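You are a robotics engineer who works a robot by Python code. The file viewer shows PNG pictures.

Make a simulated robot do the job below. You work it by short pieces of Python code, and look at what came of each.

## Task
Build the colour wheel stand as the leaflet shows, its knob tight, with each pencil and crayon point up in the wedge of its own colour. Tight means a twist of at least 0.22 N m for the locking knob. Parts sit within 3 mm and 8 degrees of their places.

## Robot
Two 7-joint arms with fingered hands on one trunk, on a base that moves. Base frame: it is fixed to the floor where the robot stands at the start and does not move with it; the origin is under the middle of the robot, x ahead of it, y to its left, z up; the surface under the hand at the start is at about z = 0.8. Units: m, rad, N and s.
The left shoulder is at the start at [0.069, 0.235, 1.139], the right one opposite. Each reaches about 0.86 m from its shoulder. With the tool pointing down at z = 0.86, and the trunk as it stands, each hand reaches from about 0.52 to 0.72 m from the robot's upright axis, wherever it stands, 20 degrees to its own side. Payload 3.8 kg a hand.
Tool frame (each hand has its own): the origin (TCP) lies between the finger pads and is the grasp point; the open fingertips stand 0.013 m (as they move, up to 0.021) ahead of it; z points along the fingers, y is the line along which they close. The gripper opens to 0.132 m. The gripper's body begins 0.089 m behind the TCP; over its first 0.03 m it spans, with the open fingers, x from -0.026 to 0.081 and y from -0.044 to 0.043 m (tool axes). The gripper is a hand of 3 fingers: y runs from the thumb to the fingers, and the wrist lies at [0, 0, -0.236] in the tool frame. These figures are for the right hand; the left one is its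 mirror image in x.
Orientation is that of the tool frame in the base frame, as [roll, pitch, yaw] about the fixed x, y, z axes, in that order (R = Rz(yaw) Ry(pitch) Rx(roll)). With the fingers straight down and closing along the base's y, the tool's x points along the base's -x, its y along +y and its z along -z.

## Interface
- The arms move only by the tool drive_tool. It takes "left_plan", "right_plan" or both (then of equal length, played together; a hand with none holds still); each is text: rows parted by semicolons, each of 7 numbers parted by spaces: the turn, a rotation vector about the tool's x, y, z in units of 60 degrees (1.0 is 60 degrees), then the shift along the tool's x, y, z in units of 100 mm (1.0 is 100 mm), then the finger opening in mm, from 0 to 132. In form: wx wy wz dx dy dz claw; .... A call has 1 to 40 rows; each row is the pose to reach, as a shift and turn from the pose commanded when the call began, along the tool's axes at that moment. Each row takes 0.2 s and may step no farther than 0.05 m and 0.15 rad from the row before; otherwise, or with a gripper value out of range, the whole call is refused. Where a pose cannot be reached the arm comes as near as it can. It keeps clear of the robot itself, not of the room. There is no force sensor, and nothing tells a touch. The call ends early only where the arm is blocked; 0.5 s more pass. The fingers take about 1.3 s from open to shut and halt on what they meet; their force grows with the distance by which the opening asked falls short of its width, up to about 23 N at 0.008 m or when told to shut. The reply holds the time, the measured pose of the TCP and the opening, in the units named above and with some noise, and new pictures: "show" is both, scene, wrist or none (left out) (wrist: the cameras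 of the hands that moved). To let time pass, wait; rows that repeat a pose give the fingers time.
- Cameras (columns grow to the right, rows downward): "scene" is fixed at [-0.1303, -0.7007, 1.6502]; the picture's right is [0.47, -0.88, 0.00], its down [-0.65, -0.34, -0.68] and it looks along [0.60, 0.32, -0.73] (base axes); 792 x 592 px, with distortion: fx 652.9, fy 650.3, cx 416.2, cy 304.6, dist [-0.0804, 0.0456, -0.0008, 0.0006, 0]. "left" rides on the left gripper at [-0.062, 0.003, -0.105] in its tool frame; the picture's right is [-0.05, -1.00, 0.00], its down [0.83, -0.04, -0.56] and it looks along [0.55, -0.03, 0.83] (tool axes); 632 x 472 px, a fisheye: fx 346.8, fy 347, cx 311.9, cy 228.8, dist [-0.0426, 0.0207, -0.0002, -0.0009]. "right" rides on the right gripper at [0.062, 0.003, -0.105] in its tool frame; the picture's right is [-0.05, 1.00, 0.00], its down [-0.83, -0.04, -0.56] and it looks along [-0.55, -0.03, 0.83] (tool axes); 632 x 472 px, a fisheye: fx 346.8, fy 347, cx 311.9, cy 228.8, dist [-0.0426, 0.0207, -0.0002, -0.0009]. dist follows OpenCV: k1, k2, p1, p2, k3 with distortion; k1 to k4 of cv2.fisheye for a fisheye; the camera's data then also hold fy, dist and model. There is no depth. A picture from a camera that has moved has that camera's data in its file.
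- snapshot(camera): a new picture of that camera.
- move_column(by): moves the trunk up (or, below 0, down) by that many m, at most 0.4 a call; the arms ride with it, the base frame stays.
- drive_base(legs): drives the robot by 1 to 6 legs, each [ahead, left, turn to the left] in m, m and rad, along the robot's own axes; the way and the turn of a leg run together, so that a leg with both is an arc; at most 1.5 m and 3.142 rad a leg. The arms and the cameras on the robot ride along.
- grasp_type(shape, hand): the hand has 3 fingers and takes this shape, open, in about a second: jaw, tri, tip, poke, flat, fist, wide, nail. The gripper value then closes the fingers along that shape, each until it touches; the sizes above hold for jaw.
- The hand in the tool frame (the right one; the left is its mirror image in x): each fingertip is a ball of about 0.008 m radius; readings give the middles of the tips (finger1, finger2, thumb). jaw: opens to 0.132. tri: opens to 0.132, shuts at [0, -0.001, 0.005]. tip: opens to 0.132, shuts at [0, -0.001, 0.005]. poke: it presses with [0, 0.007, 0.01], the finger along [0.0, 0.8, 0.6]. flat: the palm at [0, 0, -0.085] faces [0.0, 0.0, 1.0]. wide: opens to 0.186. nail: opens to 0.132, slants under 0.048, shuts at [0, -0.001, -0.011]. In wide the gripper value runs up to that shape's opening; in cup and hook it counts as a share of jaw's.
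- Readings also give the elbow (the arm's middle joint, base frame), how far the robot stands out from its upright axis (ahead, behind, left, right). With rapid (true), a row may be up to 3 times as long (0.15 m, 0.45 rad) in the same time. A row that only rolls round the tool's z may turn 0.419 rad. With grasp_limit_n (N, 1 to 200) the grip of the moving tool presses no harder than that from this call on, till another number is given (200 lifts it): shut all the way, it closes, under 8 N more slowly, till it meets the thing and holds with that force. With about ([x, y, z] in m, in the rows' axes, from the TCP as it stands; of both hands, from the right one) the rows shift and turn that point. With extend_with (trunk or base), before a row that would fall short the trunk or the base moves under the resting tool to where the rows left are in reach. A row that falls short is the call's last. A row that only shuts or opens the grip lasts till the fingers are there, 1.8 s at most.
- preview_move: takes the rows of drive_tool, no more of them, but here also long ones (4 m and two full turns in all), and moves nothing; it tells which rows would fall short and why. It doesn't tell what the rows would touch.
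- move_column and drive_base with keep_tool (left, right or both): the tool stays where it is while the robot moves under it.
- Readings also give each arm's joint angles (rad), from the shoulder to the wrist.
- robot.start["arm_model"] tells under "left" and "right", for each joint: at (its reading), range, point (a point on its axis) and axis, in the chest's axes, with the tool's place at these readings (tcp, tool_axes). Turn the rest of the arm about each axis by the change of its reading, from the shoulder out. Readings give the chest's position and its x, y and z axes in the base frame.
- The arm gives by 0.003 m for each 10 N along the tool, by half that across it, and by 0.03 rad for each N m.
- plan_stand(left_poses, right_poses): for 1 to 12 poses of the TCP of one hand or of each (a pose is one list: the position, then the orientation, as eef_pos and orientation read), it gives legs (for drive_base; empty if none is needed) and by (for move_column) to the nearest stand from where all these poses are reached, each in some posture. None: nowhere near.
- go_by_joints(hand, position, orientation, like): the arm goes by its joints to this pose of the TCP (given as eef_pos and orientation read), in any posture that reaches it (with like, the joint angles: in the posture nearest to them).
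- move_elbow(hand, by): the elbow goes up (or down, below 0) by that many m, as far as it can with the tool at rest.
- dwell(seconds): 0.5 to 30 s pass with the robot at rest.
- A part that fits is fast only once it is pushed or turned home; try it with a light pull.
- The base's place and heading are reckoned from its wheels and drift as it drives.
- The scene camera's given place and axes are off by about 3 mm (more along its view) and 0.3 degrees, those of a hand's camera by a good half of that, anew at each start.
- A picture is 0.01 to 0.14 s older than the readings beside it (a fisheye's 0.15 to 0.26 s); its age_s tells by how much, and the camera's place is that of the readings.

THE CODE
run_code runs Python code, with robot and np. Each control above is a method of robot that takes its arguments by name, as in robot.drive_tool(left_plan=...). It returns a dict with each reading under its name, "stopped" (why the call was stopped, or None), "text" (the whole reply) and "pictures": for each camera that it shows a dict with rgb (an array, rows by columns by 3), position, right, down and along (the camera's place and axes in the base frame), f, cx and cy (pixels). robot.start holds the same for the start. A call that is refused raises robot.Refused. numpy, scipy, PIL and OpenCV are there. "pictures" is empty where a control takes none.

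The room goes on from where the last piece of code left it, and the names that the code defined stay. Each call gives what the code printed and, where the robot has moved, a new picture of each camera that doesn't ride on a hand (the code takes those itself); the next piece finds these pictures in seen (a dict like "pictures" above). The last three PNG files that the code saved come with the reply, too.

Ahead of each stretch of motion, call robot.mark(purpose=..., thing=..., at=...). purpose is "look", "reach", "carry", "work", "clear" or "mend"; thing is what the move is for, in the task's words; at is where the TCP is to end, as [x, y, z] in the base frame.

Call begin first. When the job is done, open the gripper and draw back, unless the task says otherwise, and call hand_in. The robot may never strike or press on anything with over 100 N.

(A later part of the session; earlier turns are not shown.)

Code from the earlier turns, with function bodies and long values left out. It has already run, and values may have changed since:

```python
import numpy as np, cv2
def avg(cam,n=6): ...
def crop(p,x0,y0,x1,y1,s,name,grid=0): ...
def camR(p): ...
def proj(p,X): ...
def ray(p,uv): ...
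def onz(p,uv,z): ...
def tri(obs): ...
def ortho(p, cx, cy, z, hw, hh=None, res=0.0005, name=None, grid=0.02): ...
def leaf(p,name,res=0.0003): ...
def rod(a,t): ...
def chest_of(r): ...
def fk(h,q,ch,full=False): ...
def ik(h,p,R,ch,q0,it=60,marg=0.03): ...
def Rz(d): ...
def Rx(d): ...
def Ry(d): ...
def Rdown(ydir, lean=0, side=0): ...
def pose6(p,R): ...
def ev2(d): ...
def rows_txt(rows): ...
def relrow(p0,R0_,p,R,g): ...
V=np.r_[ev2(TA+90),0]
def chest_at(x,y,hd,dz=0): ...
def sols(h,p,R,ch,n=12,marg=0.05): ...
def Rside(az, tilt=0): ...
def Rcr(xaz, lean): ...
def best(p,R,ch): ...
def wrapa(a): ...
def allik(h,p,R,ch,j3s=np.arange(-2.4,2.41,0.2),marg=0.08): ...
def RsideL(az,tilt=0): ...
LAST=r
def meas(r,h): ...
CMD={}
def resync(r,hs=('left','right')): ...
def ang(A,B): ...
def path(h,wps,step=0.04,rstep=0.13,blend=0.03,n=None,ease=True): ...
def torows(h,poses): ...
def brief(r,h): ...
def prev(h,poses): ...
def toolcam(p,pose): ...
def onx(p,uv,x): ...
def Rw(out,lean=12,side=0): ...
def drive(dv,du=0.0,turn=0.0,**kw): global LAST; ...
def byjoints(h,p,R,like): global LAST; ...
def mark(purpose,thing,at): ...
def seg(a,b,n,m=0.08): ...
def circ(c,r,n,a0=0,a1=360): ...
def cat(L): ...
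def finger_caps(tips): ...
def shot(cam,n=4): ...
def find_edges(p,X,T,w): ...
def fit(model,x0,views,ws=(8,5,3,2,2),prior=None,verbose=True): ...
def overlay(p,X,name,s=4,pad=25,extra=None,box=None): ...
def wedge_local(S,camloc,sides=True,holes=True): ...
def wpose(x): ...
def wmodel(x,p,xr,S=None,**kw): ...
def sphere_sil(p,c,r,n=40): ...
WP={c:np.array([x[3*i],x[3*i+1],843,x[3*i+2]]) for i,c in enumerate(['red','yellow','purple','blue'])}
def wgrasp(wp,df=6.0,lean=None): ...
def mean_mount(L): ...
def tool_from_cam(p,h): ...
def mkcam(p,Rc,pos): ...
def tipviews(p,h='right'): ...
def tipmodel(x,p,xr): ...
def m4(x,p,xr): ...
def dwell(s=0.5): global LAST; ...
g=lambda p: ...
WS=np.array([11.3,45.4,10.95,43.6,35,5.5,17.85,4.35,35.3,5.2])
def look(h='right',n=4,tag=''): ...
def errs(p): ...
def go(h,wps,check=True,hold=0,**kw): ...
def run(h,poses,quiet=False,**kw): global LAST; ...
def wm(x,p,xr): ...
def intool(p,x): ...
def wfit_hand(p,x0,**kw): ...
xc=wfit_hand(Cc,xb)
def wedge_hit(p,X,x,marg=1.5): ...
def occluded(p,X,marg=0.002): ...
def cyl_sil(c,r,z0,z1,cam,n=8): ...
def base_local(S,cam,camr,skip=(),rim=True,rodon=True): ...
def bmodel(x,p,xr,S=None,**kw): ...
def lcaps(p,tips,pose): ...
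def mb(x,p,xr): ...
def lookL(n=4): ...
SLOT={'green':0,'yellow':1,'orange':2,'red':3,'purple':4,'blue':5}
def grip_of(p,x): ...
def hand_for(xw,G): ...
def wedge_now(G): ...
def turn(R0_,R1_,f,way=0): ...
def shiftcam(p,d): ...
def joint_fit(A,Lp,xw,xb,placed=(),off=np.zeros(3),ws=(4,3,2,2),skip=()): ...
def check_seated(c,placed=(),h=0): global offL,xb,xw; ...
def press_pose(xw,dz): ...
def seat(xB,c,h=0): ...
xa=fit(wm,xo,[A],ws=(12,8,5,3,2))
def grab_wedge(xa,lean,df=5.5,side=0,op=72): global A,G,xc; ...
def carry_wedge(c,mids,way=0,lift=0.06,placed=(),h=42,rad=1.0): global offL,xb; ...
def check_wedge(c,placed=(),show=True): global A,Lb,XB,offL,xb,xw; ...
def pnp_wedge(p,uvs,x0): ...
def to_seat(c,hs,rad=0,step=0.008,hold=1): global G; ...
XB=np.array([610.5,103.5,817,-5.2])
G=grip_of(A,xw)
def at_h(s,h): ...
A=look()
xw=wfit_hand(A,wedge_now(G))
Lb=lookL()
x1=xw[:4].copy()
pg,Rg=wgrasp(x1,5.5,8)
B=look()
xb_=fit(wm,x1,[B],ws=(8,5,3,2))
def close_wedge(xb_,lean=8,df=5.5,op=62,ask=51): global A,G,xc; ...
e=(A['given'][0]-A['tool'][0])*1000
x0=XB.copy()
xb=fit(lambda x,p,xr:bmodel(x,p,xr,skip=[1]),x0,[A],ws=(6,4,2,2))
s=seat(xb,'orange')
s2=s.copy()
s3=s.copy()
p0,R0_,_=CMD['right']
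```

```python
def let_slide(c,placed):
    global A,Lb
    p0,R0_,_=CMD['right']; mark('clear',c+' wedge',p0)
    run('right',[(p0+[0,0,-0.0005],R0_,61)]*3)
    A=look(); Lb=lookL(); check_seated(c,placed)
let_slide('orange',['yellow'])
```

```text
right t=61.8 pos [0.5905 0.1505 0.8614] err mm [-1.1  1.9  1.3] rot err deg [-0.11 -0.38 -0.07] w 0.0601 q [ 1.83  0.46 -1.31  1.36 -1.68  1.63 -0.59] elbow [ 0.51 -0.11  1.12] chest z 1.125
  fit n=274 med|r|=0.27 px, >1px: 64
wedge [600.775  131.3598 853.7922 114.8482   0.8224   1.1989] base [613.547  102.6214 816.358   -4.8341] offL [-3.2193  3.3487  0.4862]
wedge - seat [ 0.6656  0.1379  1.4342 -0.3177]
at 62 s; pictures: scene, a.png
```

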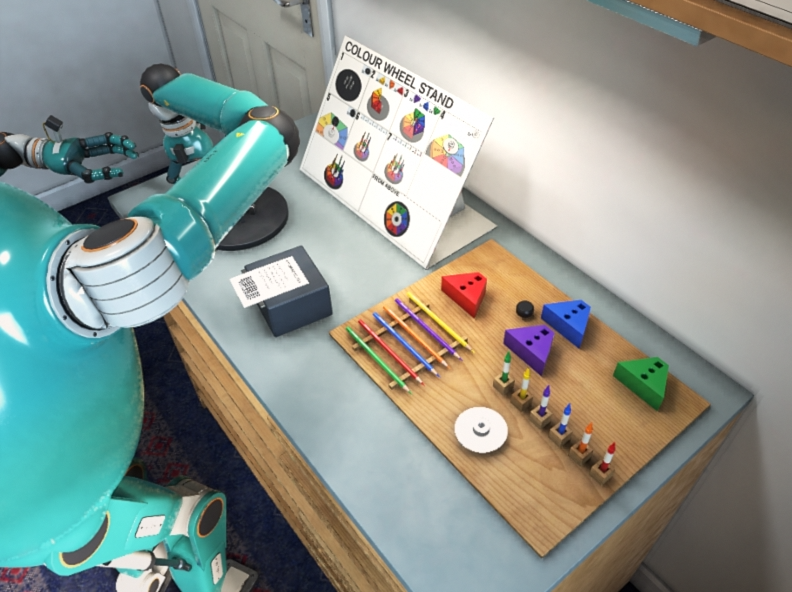

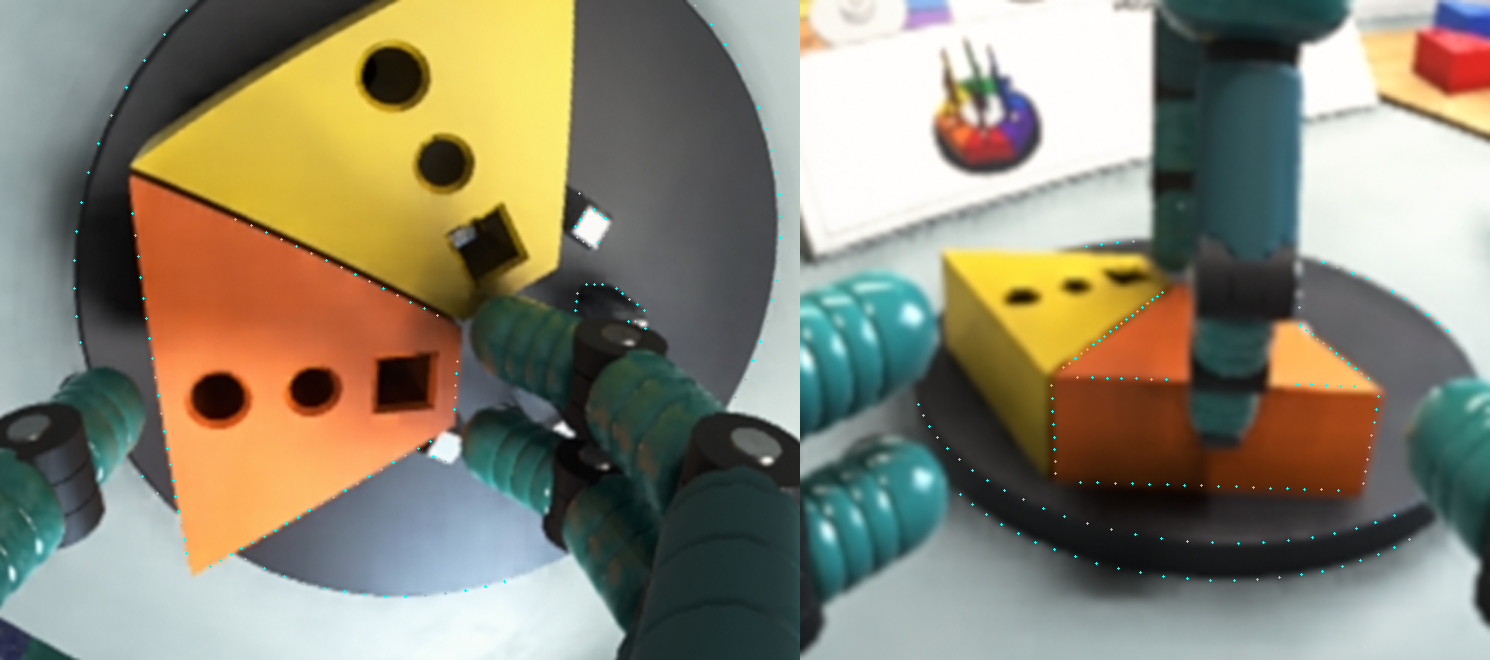

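```python
def reach_wedge(c,mids,way=0,lean=8,hov=0.035):
    global A,xa
    x0=WP[c].copy(); x0[2]=847; pg,Rg=wgrasp(x0,5.5,lean); p0,R0_,g0=CMD['right']
    mark('reach',c+' wedge',pg)
    wps=[(p0+[0,0,0.055],R0_,g0)]+[(m,turn(R0_,Rg,f,way),76) for m,f in mids]+[(pg+[0,0,hov+0.04],Rg,76),(pg+[0,0,hov],Rg,76)]
    go('right',wps,step=0.045,hold=1,blend=0.025)
    A=look(); print(errs(A)); xa=fit(wm,x0,[A],ws=(12,8,5,3,2)); print(xa)
    overlay(A,wm(xa,A,xa)[0],'b.png',2,box=(60,20,560,380))
def grab_wedge(xa,lean=8,df=5.5,op=70):
    pg,Rg=wgrasp(xa,df,lean)
    go('right',[(pg+[0,0,0.015],Rg,op+2),(pg,Rg,op)],step=0.016,hold=1,blend=0.005)
    B=look(); xb_=fit(wm,xa,[B],ws=(8,5,3,2)); print(errs(B),'shift',xb_-xa)
    if np.abs(xb_-xa)[:3].max()>6: overlay(B,wm(xb_,B,xb_)[0],'a.png',2,box=(0,0,632,472)); raise Exception('large shift')
    close_wedge(xb_,lean,df,op-7)
WP['red'][:2]+=[1.5,0]
reach_wedge('red',[([0.57,-0.1,0.945],0.5)])
assert np.abs(xa[:2]-WP['red'][:2]).max()<6
grab_wedge(xa)
```

```text
right t=65.9 pos [ 0.621  -0.4075  0.8764] err mm [-0.7 -1.7  0.7] rot err deg [-0.2  -0.04 -0.35] w 0.0768 q [ 1.37  1.79 -1.27  1.64 -1.45  1.17 -2.39] elbow [ 0.31 -0.45  1.19] chest z 1.1246
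read-cmd [-0.7 -1.7  0.7] given-cmd [-2.  -1.6  0.9] rot [-0.09  0.   -0.41]
  fit n=100 med|r|=0.11 px, >1px: 0
[ 637.5604 -410.1101  845.9115  157.2164]
right t=67.0 pos [ 0.6201 -0.4031  0.8409] err mm [-1.2  0.2  1.3] rot err deg [-0.2  -0.04 -0.24] w 0.0701 q [ 1.31  1.75 -1.3   1.63 -1.48  1.09 -2.36] elbow [ 0.32 -0.45  1.18] chest z 1.1252
  fit n=100 med|r|=0.14 px, >1px: 3
read-cmd [-1.2  0.2  1.3] given-cmd [-1.5  1.2  1.2] rot [-0.17  0.07 -0.2 ] shift [ 0.0362 -1.4719 -0.3167 -0.143 ]
right t=68.5 pos [ 0.6209 -0.4061  0.8381] err mm [-0.5 -1.4 -1.2] rot err deg [-0.2  -0.04 -0.09] w 0.0536 q [ 1.31  1.75 -1.3   1.63 -1.48  1.08 -2.37] elbow [ 0.32 -0.46  1.18] chest z 1.1252
[[0.0114, 0.0347, 0.0054], [-0.0117, 0.0352, 0.0055], [-0.0003, -0.0349, 0.0042]]
  fit n=90 med|r|=0.09 px, >1px: 3
held [ 638.2369 -411.596   847.3857  156.3965    0.5799   -0.1807] [ 0.2365 19.1526 -5.5092]
tips in wedge [array([-16.7, -11.3,  -8.8]), array([-17.5,  11.8,  -8.8]), array([ 52.3,   1.2, -16.6])]
at 68 s; pictures: scene, b.png, a.png
```

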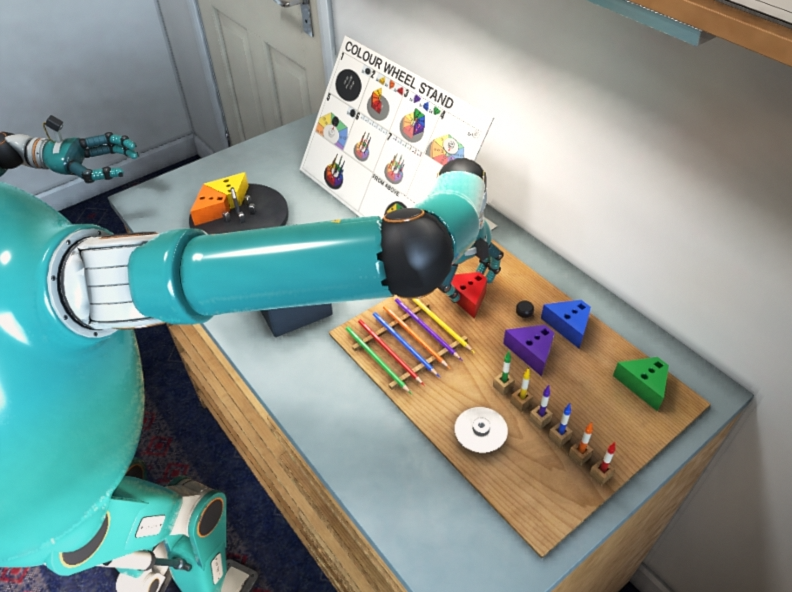

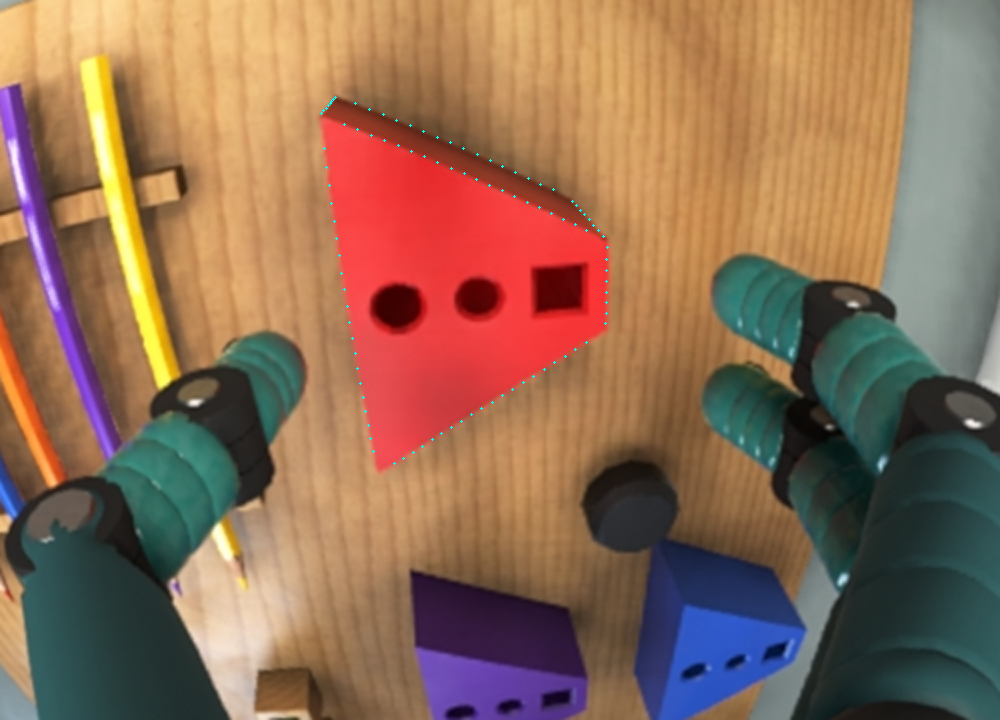

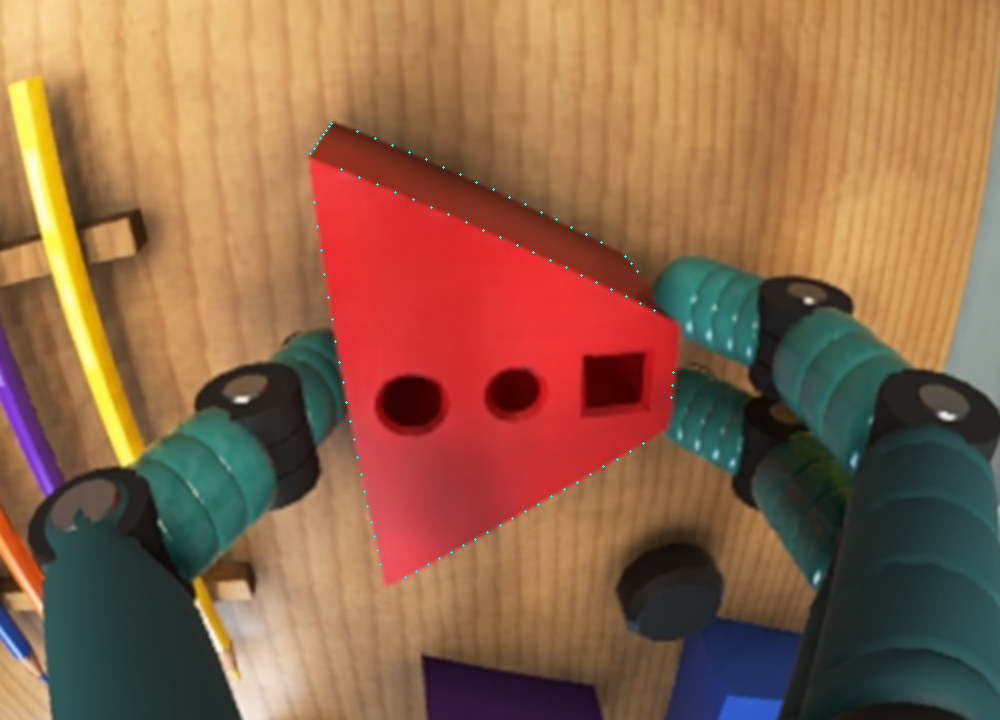

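```python
XB=np.array([611.5,103.3,816.5,-5.15]); LOFF=np.array([-1.2,2.5,0.3])
carry_wedge('red',[([0.585,-0.3,0.945],0.2),([0.56,0.0,0.945],0.9)],lift=0.05,placed=['yellow','orange'],h=44); print(LAST['right_fingertips'])
```

```text
right t=72.1 pos [0.5613 0.1065 0.8885] err mm [ 0.5 -0.9 -0.1] rot err deg [-0.11  0.06 -0.21] w 0.0536 q [ 1.78  0.69 -1.26  1.77 -1.73  1.58 -1.47] elbow [ 0.51 -0.19  1.12] chest z 1.1271
read-cmd [ 0.5 -0.9 -0.1] given-cmd [ 0.7 -0.4 -0.7] rot [-0.08  0.14 -0.31]
  fit n=334 med|r|=0.19 px, >1px: 40
wedge [578.9162 106.2954 896.2174 174.7764   0.7216  -0.0467] base(true) [610.6258 104.7768 811.2359  -5.3727] offL [-0.7854  1.9172  7.0457]
wedge - seat [ 0.4497 -1.8685 48.2928  0.1491] slip [ 0.0607 -0.1559  0.2645]
[[0.0114, 0.0347, 0.0054], [-0.0117, 0.0352, 0.0055], [-0.0003, -0.0349, 0.0042]]
at 72 s; pictures: scene, a.png
```

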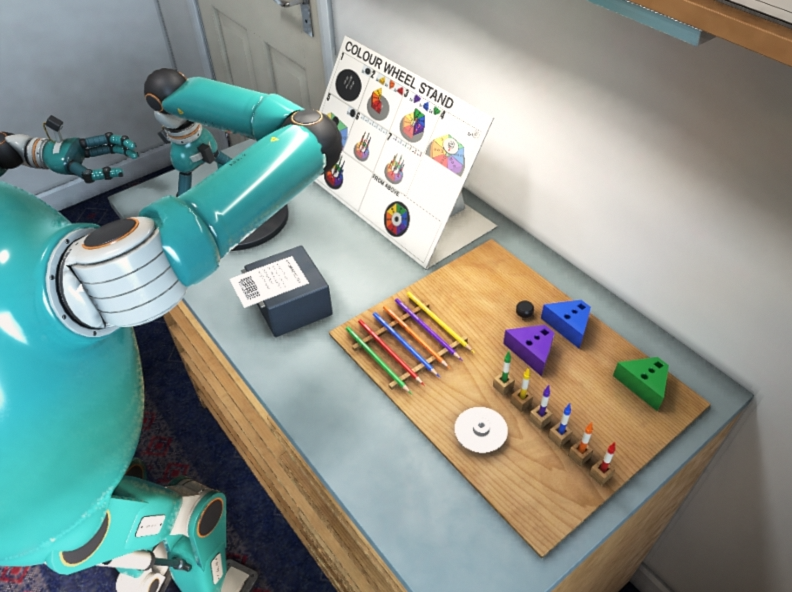

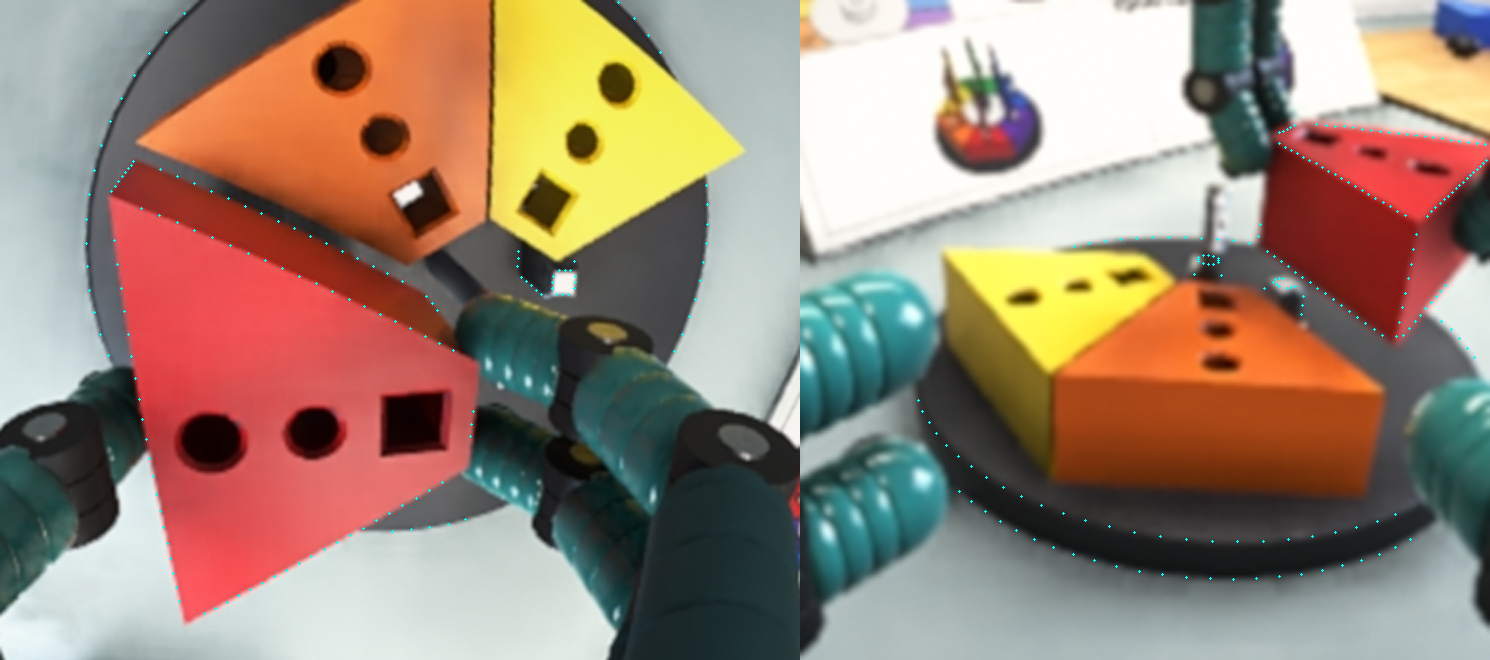

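```python
xb=np.array([611.0,104.0,816,-5.2])
to_seat('red',[(38,2),(26,1.2)],hold=3)
check_wedge('red',['yellow','orange'])
```

```text
right t=73.5 pos [0.56   0.1091 0.8688] err mm [-0.1  1.  -1.8] rot err deg [-0.16 -0.32  0.34] w 0.0536 q [ 1.76  0.68 -1.28  1.76 -1.76  1.56 -1.47] elbow [ 0.51 -0.19  1.12] chest z 1.1271
read-cmd [-0.1  1.  -1.8] given-cmd [-0.2  0.4 -0.9] rot [-0.16 -0.2   0.11]
  fit n=270 med|r|=0.24 px, >1px: 32
wedge [578.2071 106.8745 877.5081 174.9324   0.1102   0.9032] base(true) [610.4999 104.6705 816.9358  -6.3041] offL [-0.3517 -1.2223 -2.0457]
wedge - seat [-1.1254 -0.8407 23.7056  1.2365] slip [-0.106  -0.1764  0.475 ]
at 74 s; pictures: scene, a.png
```

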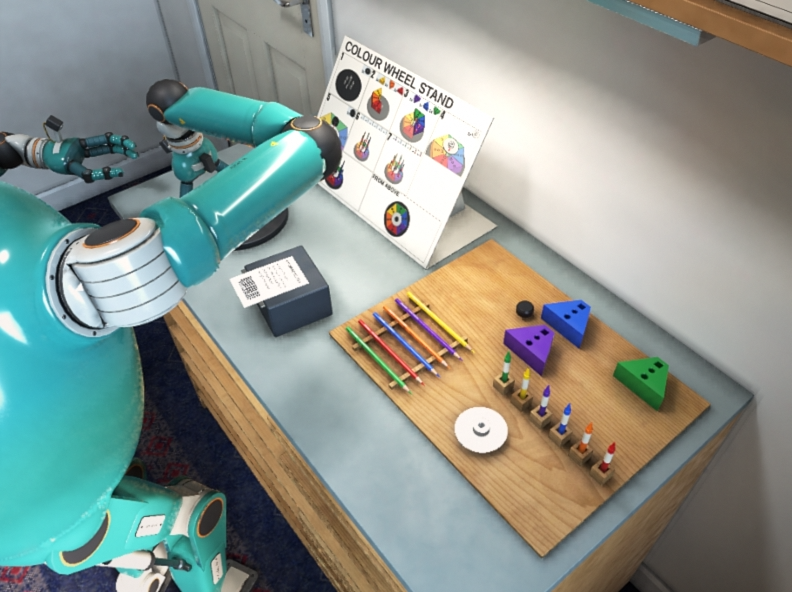

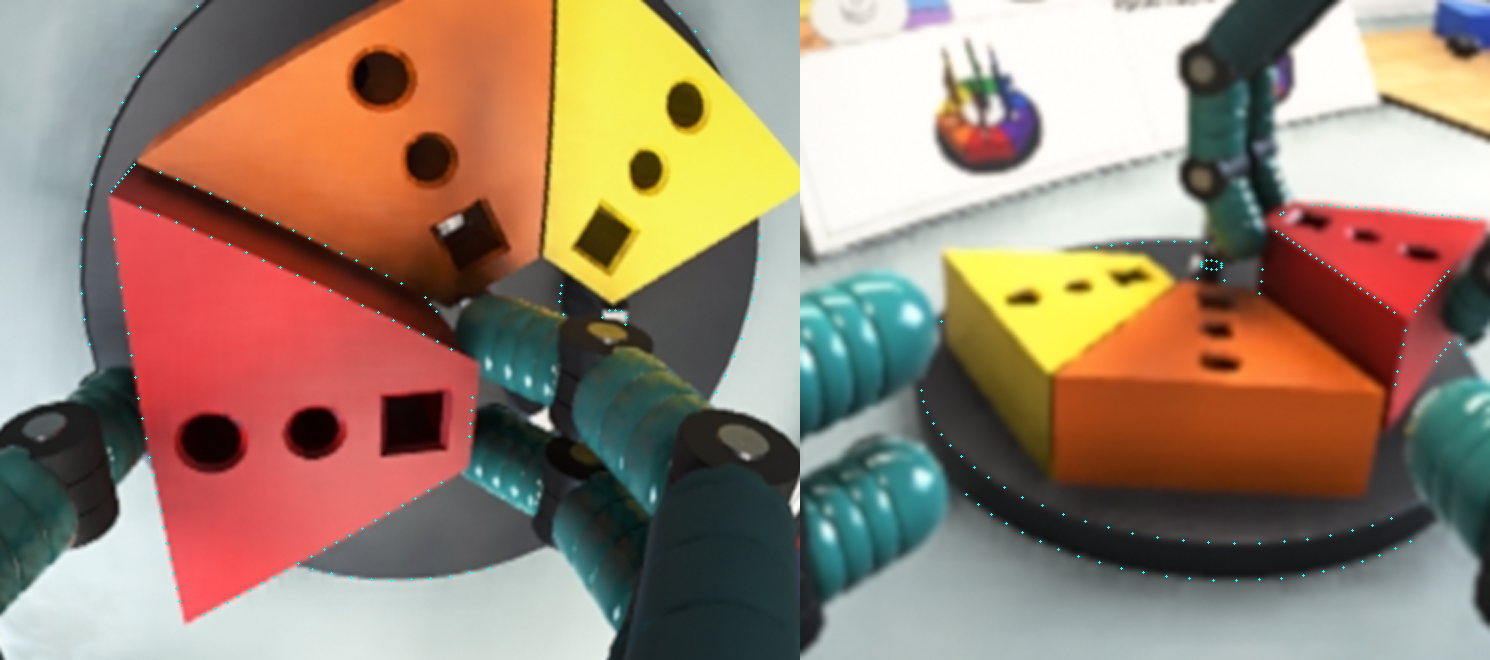

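```python
YAW=-5.2
def placed_edges(xb,xbr,p,placed,held=None,holes=True):
    L=[]; seats={c:seat(xbr,c) for c in placed}
    for c in placed:
        X,T=wmodel(seat(xb,c),p,seats[c],holes=False); Xr,_=wmodel(seats[c],p,seats[c],holes=False)
        k=np.ones(len(X),bool)
        for c2 in placed:
            if c2!=c: k&=~wedge_hit(p,Xr,seats[c2],2.2)
        if holes:
            t,R=wpose(seat(xb,c)); tr,Rr=wpose(seats[c]); Xh,Th=cat([circ([WS[6],0,0],HR[0],12),circ([WS[8],0,0],HR[1],12)])
            X=np.r_[X,t+Xh@R.T/1000]; T=np.r_[T,Th@R.T]; Xr=np.r_[Xr,tr+Xh@Rr.T/1000]; k=np.r_[k,np.ones(len(Xh),bool)]
        if held is not None: k&=~wedge_hit(p,Xr,held)
        L.append((X[k],T[k]))
    return L
HR=[4.8,5.7]
def joint_fit(A,Lp,xw,xb,placed=(),off=np.zeros(3),ws=(4,3,2,2),skip=()):
    def mod(x,p,xr):
        d=x[10:13]/1000 if p is Lp else np.zeros(3)
        Xw,Tw=wm(x[:6],p,xr[:6]); Xr,_=wm(xr[:6],p,xr[:6]); others=[seat(xr[6:10],c) for c in placed]
        kw=np.ones(len(Xr),bool)
        for o in others: kw&=~wedge_hit(p,Xr,o,0.5)
        L=[(Xw[kw],Tw[kw])]; sk=[SLOT[c] for c in placed]+list(skip)
        Xb,Tb=bmodel(x[6:10],p,xr[6:10],rodon=False,skip=sk); Xr,_=bmodel(xr[6:10],p,xr[6:10],rodon=False,skip=sk)
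        k=~wedge_hit(p,Xr,xr[:6])
        for o in others: k&=~wedge_hit(p,Xr,o)
        L.append((Xb[k],Tb[k])); L+=placed_edges(x[6:10],xr[6:10],p,placed,xr[:6],holes=False)
        X,T=cat(L); return X+d,T
    A.pop('wedges',None); Lp.pop('wedges',None)
    x=fit(mod,np.r_[xw,xb,off],[A,Lp],ws=ws,prior=lambda x:np.r_[x[10:13]*0.1,(x[9]-YAW)*3]); return x,mod
check_wedge('red',['yellow','orange'])
d=xw[:3]-seat(xb,'red')[:3]
assert np.hypot(*d[:2])<3
to_seat('red',[(22,-0.2),(14.5,-0.2)],step=0.004,hold=2)
check_wedge('red',['yellow','orange'])
```

```text
read-cmd [-0.1  1.  -1.8] given-cmd [-0.2  0.4 -0.9] rot [-0.16 -0.2   0.11]
  fit n=473 med|r|=0.24 px, >1px: 58
wedge [578.2601 106.9349 877.632  174.9459   0.2642   0.4738] base(true) [610.368  104.1663 818.2992  -5.2771] offL [-1.2291  3.9424  0.3725]
wedge - seat [-0.8834  0.2873 22.466   0.223 ] slip [-0.0422 -0.1142  0.3573]
right t=74.8 pos [0.5613 0.1093 0.8641] err mm [0.1 1.4 1.4] rot err deg [ 0.01 -0.13  0.15] w 0.0536 q [ 1.74  0.68 -1.28  1.75 -1.77  1.54 -1.48] elbow [ 0.51 -0.19  1.11] chest z 1.1272
read-cmd [0.1 1.4 1.4] given-cmd [-1.3  0.2  0.8] rot [ 0.12 -0.18 -0.01]
  fit n=455 med|r|=0.28 px, >1px: 54
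wedge [579.3384 106.6113 869.8231 174.8256   0.1356  -0.6889] base(true) [609.1911 104.4333 818.9512  -5.1541] offL [ 0.1217  3.4965 -0.5741]
wedge - seat [ 0.299  -0.4746 15.6253 -0.0204] slip [-0.0174  0.0149 -0.1565]
at 75 s; pictures: scene, a.png
```

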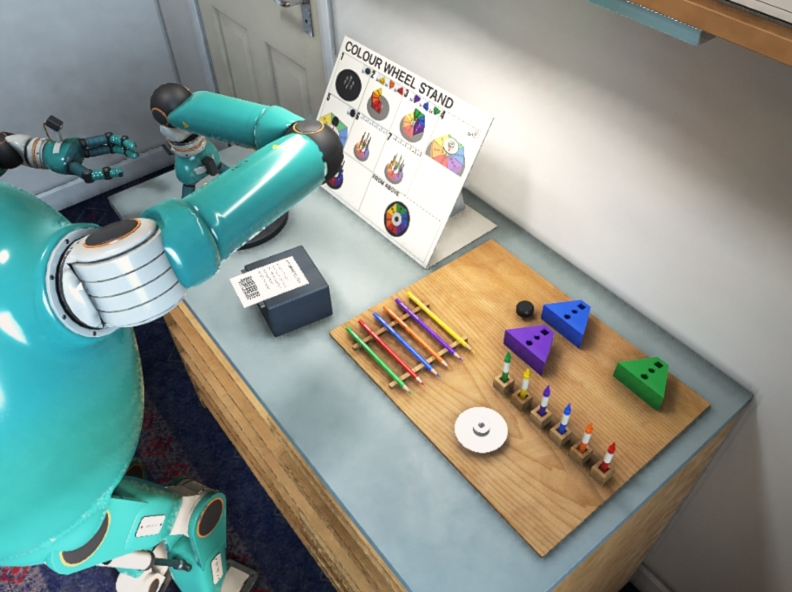

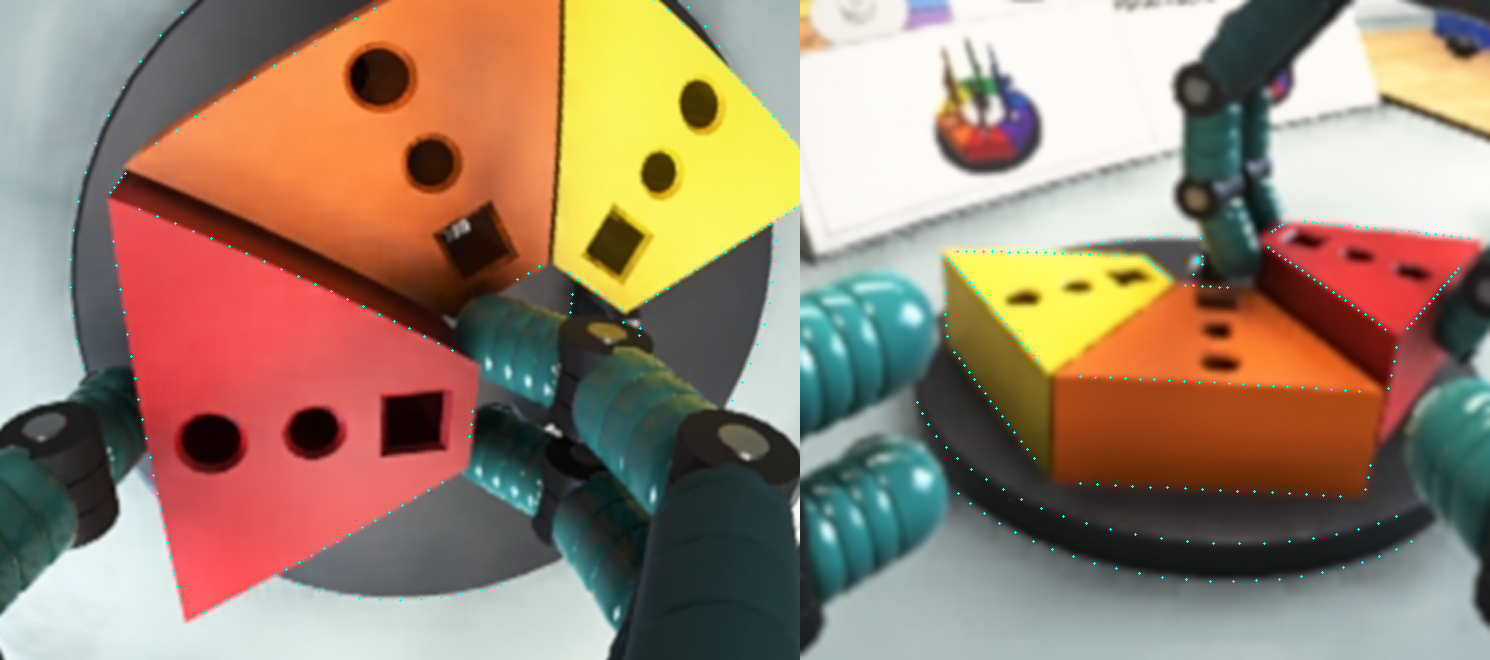

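```python
let_slide('red',['yellow','orange'])
bx,by,bh=LAST['robot x, y, heading']; print(bx,by,bh)
for sh in (0,-0.03,-0.06,-0.09,-0.12):
    ch=chest_of(LAST); ch=(ch[0]+sh*V,ch[1]); print('shift',sh)
    for c in ('purple','blue','green'):
        o=[]
        for p,R in (wgrasp(np.r_[WP[c][:2],847,WP[c][3]],5.5,8),wgrasp(seat(XB,c,20),5.5,8)):
            s=[q for q in allik('right',p,R,ch,j3s=[-1.3],marg=-0.3) if q[5]>0]; o.append(s[0].round(2) if s else None)
        print(c.ljust(7),*o)
```

```text
right t=76.1 pos [0.561  0.1079 0.8616] err mm [-0.2  0.  -0.6] rot err deg [ 0.   -0.24 -0.19] w 0.0605 q [ 1.74  0.68 -1.28  1.75 -1.77  1.54 -1.48] elbow [ 0.51 -0.19  1.11] chest z 1.1271
  fit n=385 med|r|=0.23 px, >1px: 73
wedge [579.4658 109.0499 855.9954 175.262    1.6303   2.4125] base [610.8824 104.6036 818.4045  -5.359 ] offL [-0.7045  2.4418 -0.6706]
wedge - seat [0.0453 1.495  1.5909 0.6211]
0.0855 0.059 0.144
shift 0
purple  [ 1.05  1.91 -1.3   1.4  -1.14  0.93 -2.9 ] [ 1.72  0.89 -1.3   1.82 -1.68  1.37 -2.65]
blue    [ 1.24  1.59 -1.3   0.82 -1.17  1.16 -3.11] [ 1.74  0.82 -1.3   1.48 -1.49  1.4   2.29]
green   None [ 1.81  0.54 -1.3   1.03 -1.48  1.58  1.09]
shift -0.03
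purple  [ 1.1   1.9  -1.3   1.47 -1.22  0.95 -2.79] [ 1.74  0.8  -1.3   1.71 -1.68  1.38 -2.67]
blue    [ 1.27  1.59 -1.3   0.91 -1.23  1.15 -3.01] [ 1.76  0.73 -1.3   1.36 -1.49  1.41  2.27]
green   None [ 1.84  0.42 -1.3   0.82 -1.48  1.59  1.02]
shift -0.06
purple  [ 1.16  1.88 -1.3   1.52 -1.29  0.97 -2.68] [ 1.76  0.71 -1.3   1.6  -1.68  1.39 -2.69]
blue    [ 1.3   1.59 -1.3   0.99 -1.28  1.15 -2.91] [ 1.79  0.63 -1.3   1.22 -1.49  1.43  2.23]
green   None [ 1.89  0.24 -1.3   0.49 -1.49  1.6   0.88]
shift -0.09
purple  [ 1.2   1.84 -1.3   1.57 -1.36  1.   -2.58] [ 1.78  0.62 -1.3   1.47 -1.68  1.39 -2.73]
blue    [ 1.33  1.57 -1.3   1.05 -1.33  1.16 -2.82] [ 1.81  0.52 -1.3   1.06 -1.49  1.44  2.18]
green   None None
shift -0.12
purple  [ 1.25  1.81 -1.3   1.6  -1.41  1.03 -2.48] [ 1.81  0.53 -1.3   1.33 -1.67  1.39 -2.77]
blue    [ 1.36  1.54 -1.3   1.09 -1.37  1.17 -2.73] [ 1.85  0.4  -1.3   0.85 -1.48  1.45  2.11]
green   [ 1.21  1.54 -1.3   0.6  -1.09  1.21  2.97] None
at 76 s; pictures: scene, a.png
```

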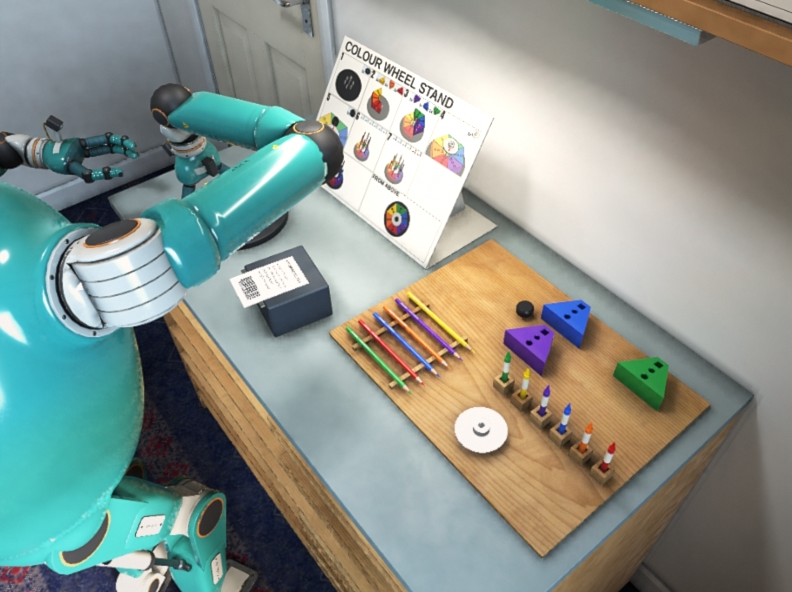

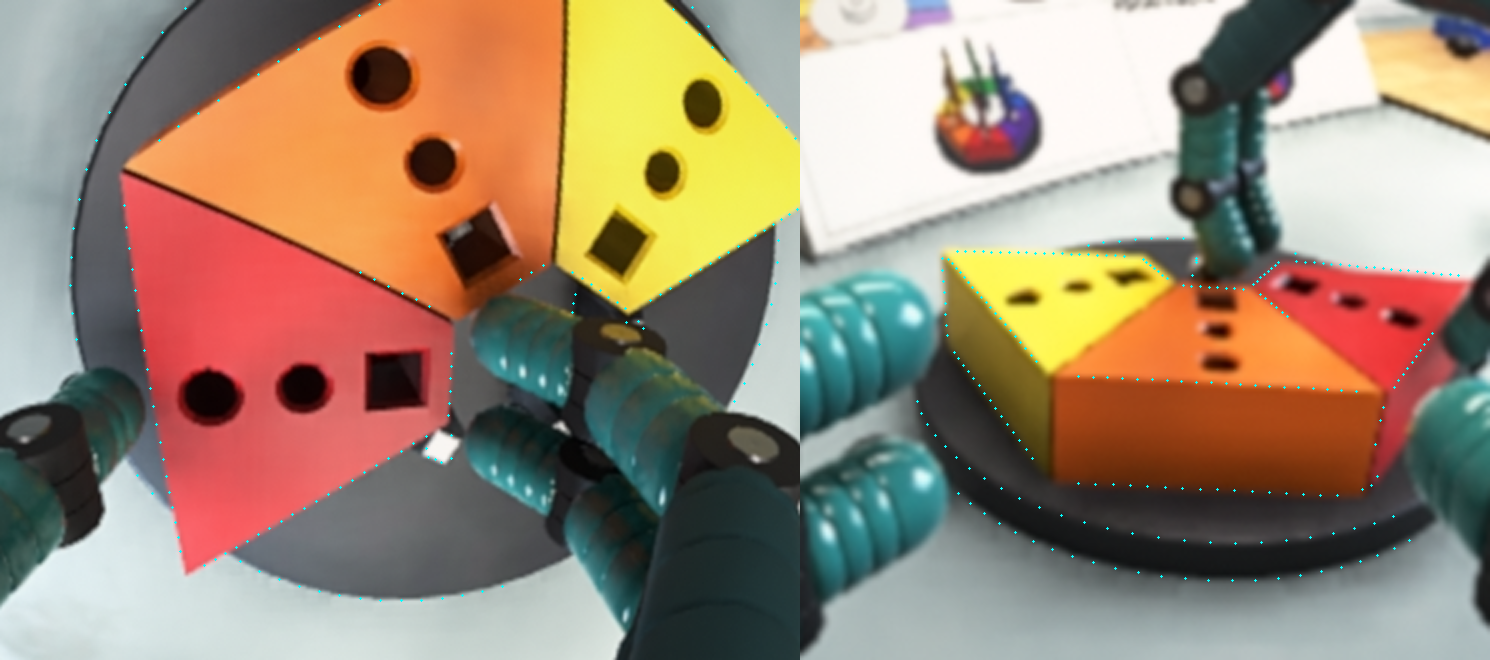

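```python
XB=np.array([610.3,104.3,818.3,-5.2]); LOFF=np.array([-0.6,3.3,-0.3])
p0,R0_,g0=CMD['right']; mark('clear','red wedge',p0+[0,0,0.09])
go('right',[(p0+[0,0,0.045],R0_,g0),(p0+[0,-0.03,0.095],R0_,76)],blend=0.015)
pg,Rg=wgrasp(np.r_[WP['purple'][:2],847,WP['purple'][3]],5.5,8); mark('reach','purple wedge',pg)
Lold=lookL(); drive(-0.11,-0.003,keep_tool='left')
Lb=lookL(); print(Lb['position']-Lold['position'])
def smodel(placed): 
    def m(x,p,xr):
        sk=[SLOT[c] for c in placed]; Xb,Tb=bmodel(x,p,xr,rodon=False,skip=sk); Xr,_=bmodel(xr,p,xr,rodon=False,skip=sk); k=np.ones(len(Xr),bool)
        for c in placed: k&=~wedge_hit(p,Xr,seat(xr,c))
        return cat([(Xb[k],Tb[k])]+placed_edges(x,xr,p,placed,holes=False))
    return m
PL=['yellow','orange','red']
xl0=fit(smodel(PL),XB+np.r_[LOFF,0],[Lold],ws=(6,4,2,2)); xl1=fit(smodel(PL),xl0,[Lb],ws=(12,8,6,4,2,2)); print(xl0,xl1)
overlay(Lb,smodel(PL)(xl1,Lb,xl1)[0],'a.png',3,box=(160,60,460,300));
```

```text
right t=77.5 pos [0.5624 0.0783 0.9575] err mm [1.2 0.4 0.3] rot err deg [ 0.12 -0.2   0.04] w 0.0754 q [ 1.85  0.81 -1.17  1.83 -1.6   1.67 -1.51] elbow [ 0.5  -0.22  1.16] chest z 1.1271
base [0.0379, -0.0351, 0.141] stopped None
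[-0.0031  0.0007 -0.0005]
  fit n=246 med|r|=0.29 px, >1px: 31
  fit n=245 med|r|=0.27 px, >1px: 25
[609.5578 108.0107 818.2939  -5.3961] [608.0932 109.454  817.1842  -5.1854]
at 80 s; pictures: scene, a.png
```

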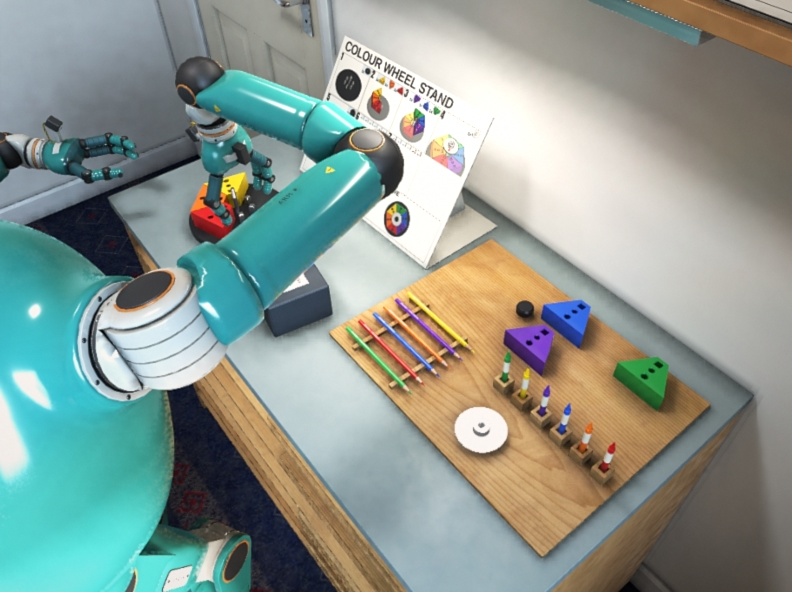

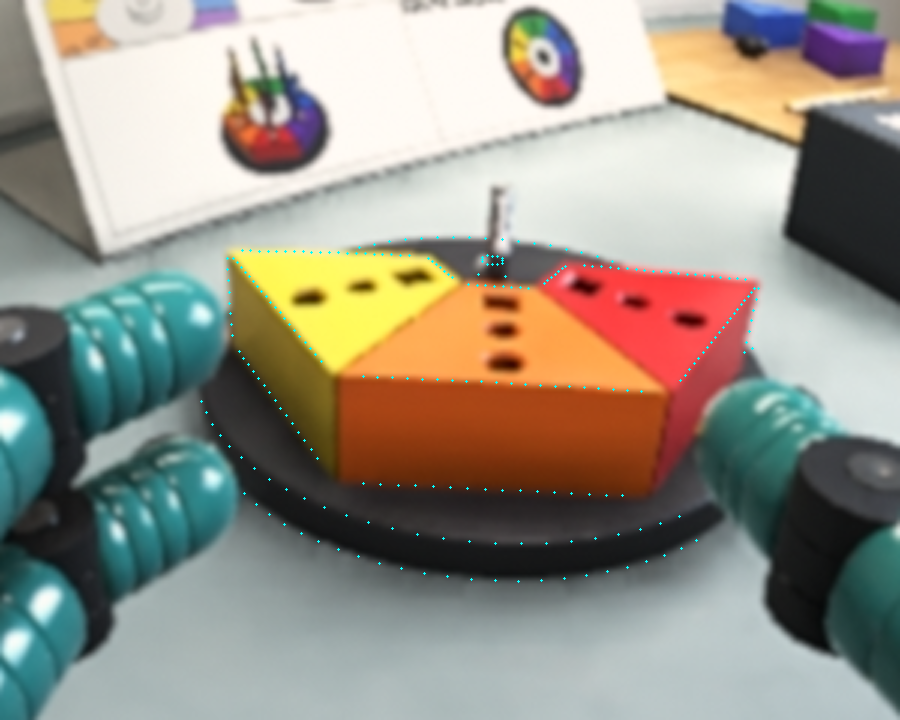

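```python
XB[:3]+=(xl1-xl0)[:3]*[1,1,0.5]
def reach_wedge(c,mids,way=0,lean=8,hov=0.03,lift=0.055):
    global A,xa
    x0=WP[c].copy(); x0[2]=847; pg,Rg=wgrasp(x0,5,lean); p0,R0_,g0=CMD['right']
    mark('reach',c+' wedge',pg)
    wps=([(p0+[0,0,lift],R0_,g0)] if lift else [])+[(m,turn(R0_,Rg,f,way),74) for m,f in mids]+[(pg+[0,0,hov+0.06],Rg,74),(pg+[0,0,hov],Rg,74)]
    go('right',wps,step=0.045,hold=3,blend=0.025)
    A=look(); print(errs(A)); xa=fit(wm,x0,[A],ws=(12,8,5,3,2)); print(xa)
    overlay(A,wm(xa,A,xa)[0],'b.png',2,box=(60,20,560,380))
def grab_wedge(xa,lean=8,df=5.2,op=68):
    pg,Rg=wgrasp(xa,df,lean)
    go('right',[(pg+[0,0,0.015],Rg,op+2),(pg,Rg,op)],step=0.016,hold=3,blend=0.005)
    B=look(); xb_=fit(wm,xa,[B],ws=(8,5,3,2)); print(errs(B),'shift',xb_-xa)
    if np.abs(xb_-xa)[:3].max()>6: overlay(B,wm(xb_,B,xb_)[0],'a.png',2,box=(0,0,632,472)); raise Exception('large shift')
    close_wedge(xb_,lean,df,op-6)
reach_wedge('purple',[([0.54,-0.35,0.96],0.8)],lift=0)
assert np.abs(xa[:2]-WP['purple'][:2]).max()<7
grab_wedge(xa)
```

```text
right t=84.1 pos [ 0.5563 -0.5507  0.8713] err mm [-3.2 -0.3  0.1] rot err deg [ 0.01  0.18 -0.35] w 0.0755 q [ 1.2   1.85 -1.18  1.58 -1.37  1.11 -2.53] elbow [ 0.24 -0.56  1.2 ] chest z 1.1261
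read-cmd [-3.2 -0.3  0.1] given-cmd [-3.  -1.  -1.6] rot [ 0.3   0.19 -0.27]
  fit n=100 med|r|=0.14 px, >1px: 0
[ 576.6489 -557.3665  848.3293  157.1201]
right t=85.6 pos [ 0.5584 -0.551   0.8418] err mm [-2.  -0.5 -0.5] rot err deg [ 0.01  0.18 -0.08] w 0.0669 q [ 1.16  1.81 -1.2   1.56 -1.4   1.05 -2.52] elbow [ 0.25 -0.56  1.19] chest z 1.1261
  fit n=100 med|r|=0.14 px, >1px: 3
read-cmd [-2.  -0.5 -0.5] given-cmd [-3.  -1.1 -1.7] rot [ 0.25  0.19 -0.04] shift [-0.4956 -0.8437 -0.546  -0.235 ]
right t=87.1 pos [ 0.5587 -0.5508  0.8409] err mm [-1.3  0.5 -0.9] rot err deg [ 0.25  0.14 -0.31] w 0.0529 q [ 1.16  1.81 -1.2   1.57 -1.4   1.04 -2.51] elbow [ 0.25 -0.56  1.19] chest z 1.1261
[[0.012, 0.0351, 0.005], [-0.0121, 0.0352, 0.0049], [0.0003, -0.0354, 0.0042]]
  fit n=91 med|r|=0.11 px, >1px: 2
held [ 576.3778 -558.8138  848.4642  156.5493    0.7099    0.224 ] [-0.467  18.8062 -4.134 ]
tips in wedge [array([-17.2, -12.6,  -6.9]), array([-17.5,  11.5,  -6.9]), array([ 52.7,  -0.5, -15.1])]
at 87 s; pictures: scene, b.png, a.png
```

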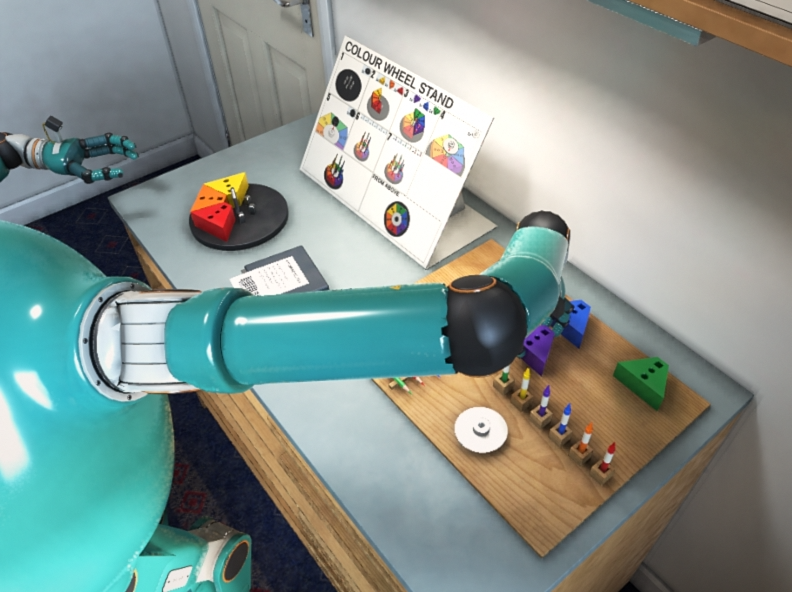

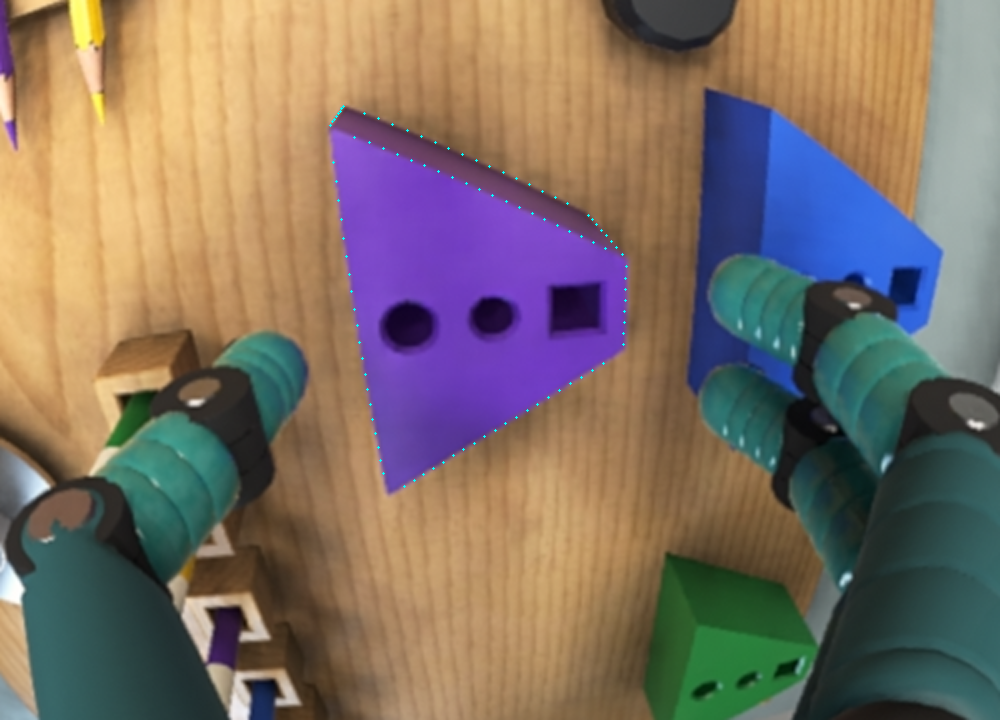

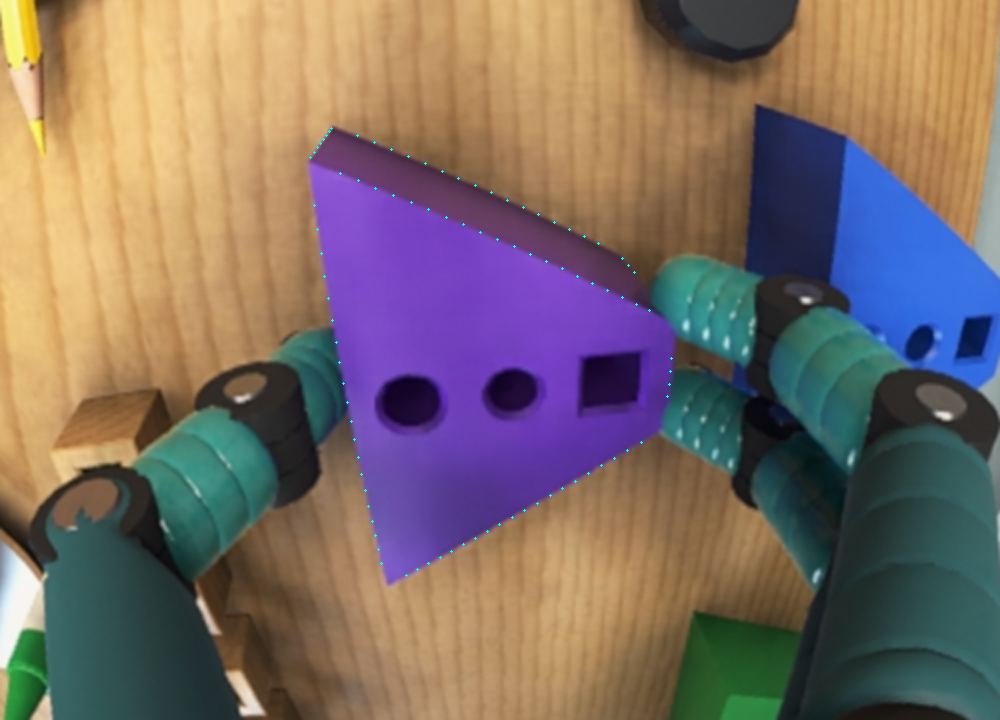

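```python
def carry_wedge(c,mids,way=0,lift=0.06,placed=(),h=43,rad=1.5):
    s=seat(XB,c,h); s[:2]+=rad*ev2(s[3]); ph,Rh=hand_for(s,G); p0,R0_=CMD['right'][:2]
    wps=([(p0+[0,0,lift],R0_)] if lift else [])+[(m,turn(R0_,Rh,f,way)) for m,f in mids]+[(ph+[0,0,0.025],Rh),(ph,Rh)]
    mark('carry',c+' wedge',hand_for(seat(XB,c,14),G)[0])
    go('right',wps,step=0.044,hold=3,blend=0.025)
    check_wedge(c,placed)
carry_wedge('purple',[([0.565,-0.43,0.945],0.15),([0.575,-0.05,0.945],0.9)],lift=0.06,placed=PL); print(LAST['right_fingertips'])
```

```text
right t=91.4 pos [0.5799 0.0648 0.891 ] err mm [0.9 0.7 0.7] rot err deg [ 0.11 -0.08 -0.46] w 0.0529 q [ 1.8   0.55 -1.23  1.36 -1.68  1.47 -2.77] elbow [ 0.46 -0.24  1.12] chest z 1.1294
read-cmd [0.9 0.7 0.7] given-cmd [-0.5  0.5 -0.1] rot [ 0.18 -0.07 -0.62]
  fit n=508 med|r|=0.21 px, >1px: 77
wedge [ 590.0659   78.2657  896.3563 -125.5491    0.7289   -0.7303] base(true) [607.4952 104.2219 817.5075  -5.1074] offL [ 0.8107  3.8518 -1.1354]
wedge - seat [ 0.2475  0.3461 42.7222 -0.4417] slip [-0.5021 -0.2232  0.3615]
[[0.0124, 0.0342, 0.0049], [-0.0121, 0.0352, 0.0049], [0.0002, -0.0358, 0.004]]
at 91 s; pictures: scene, a.png
```

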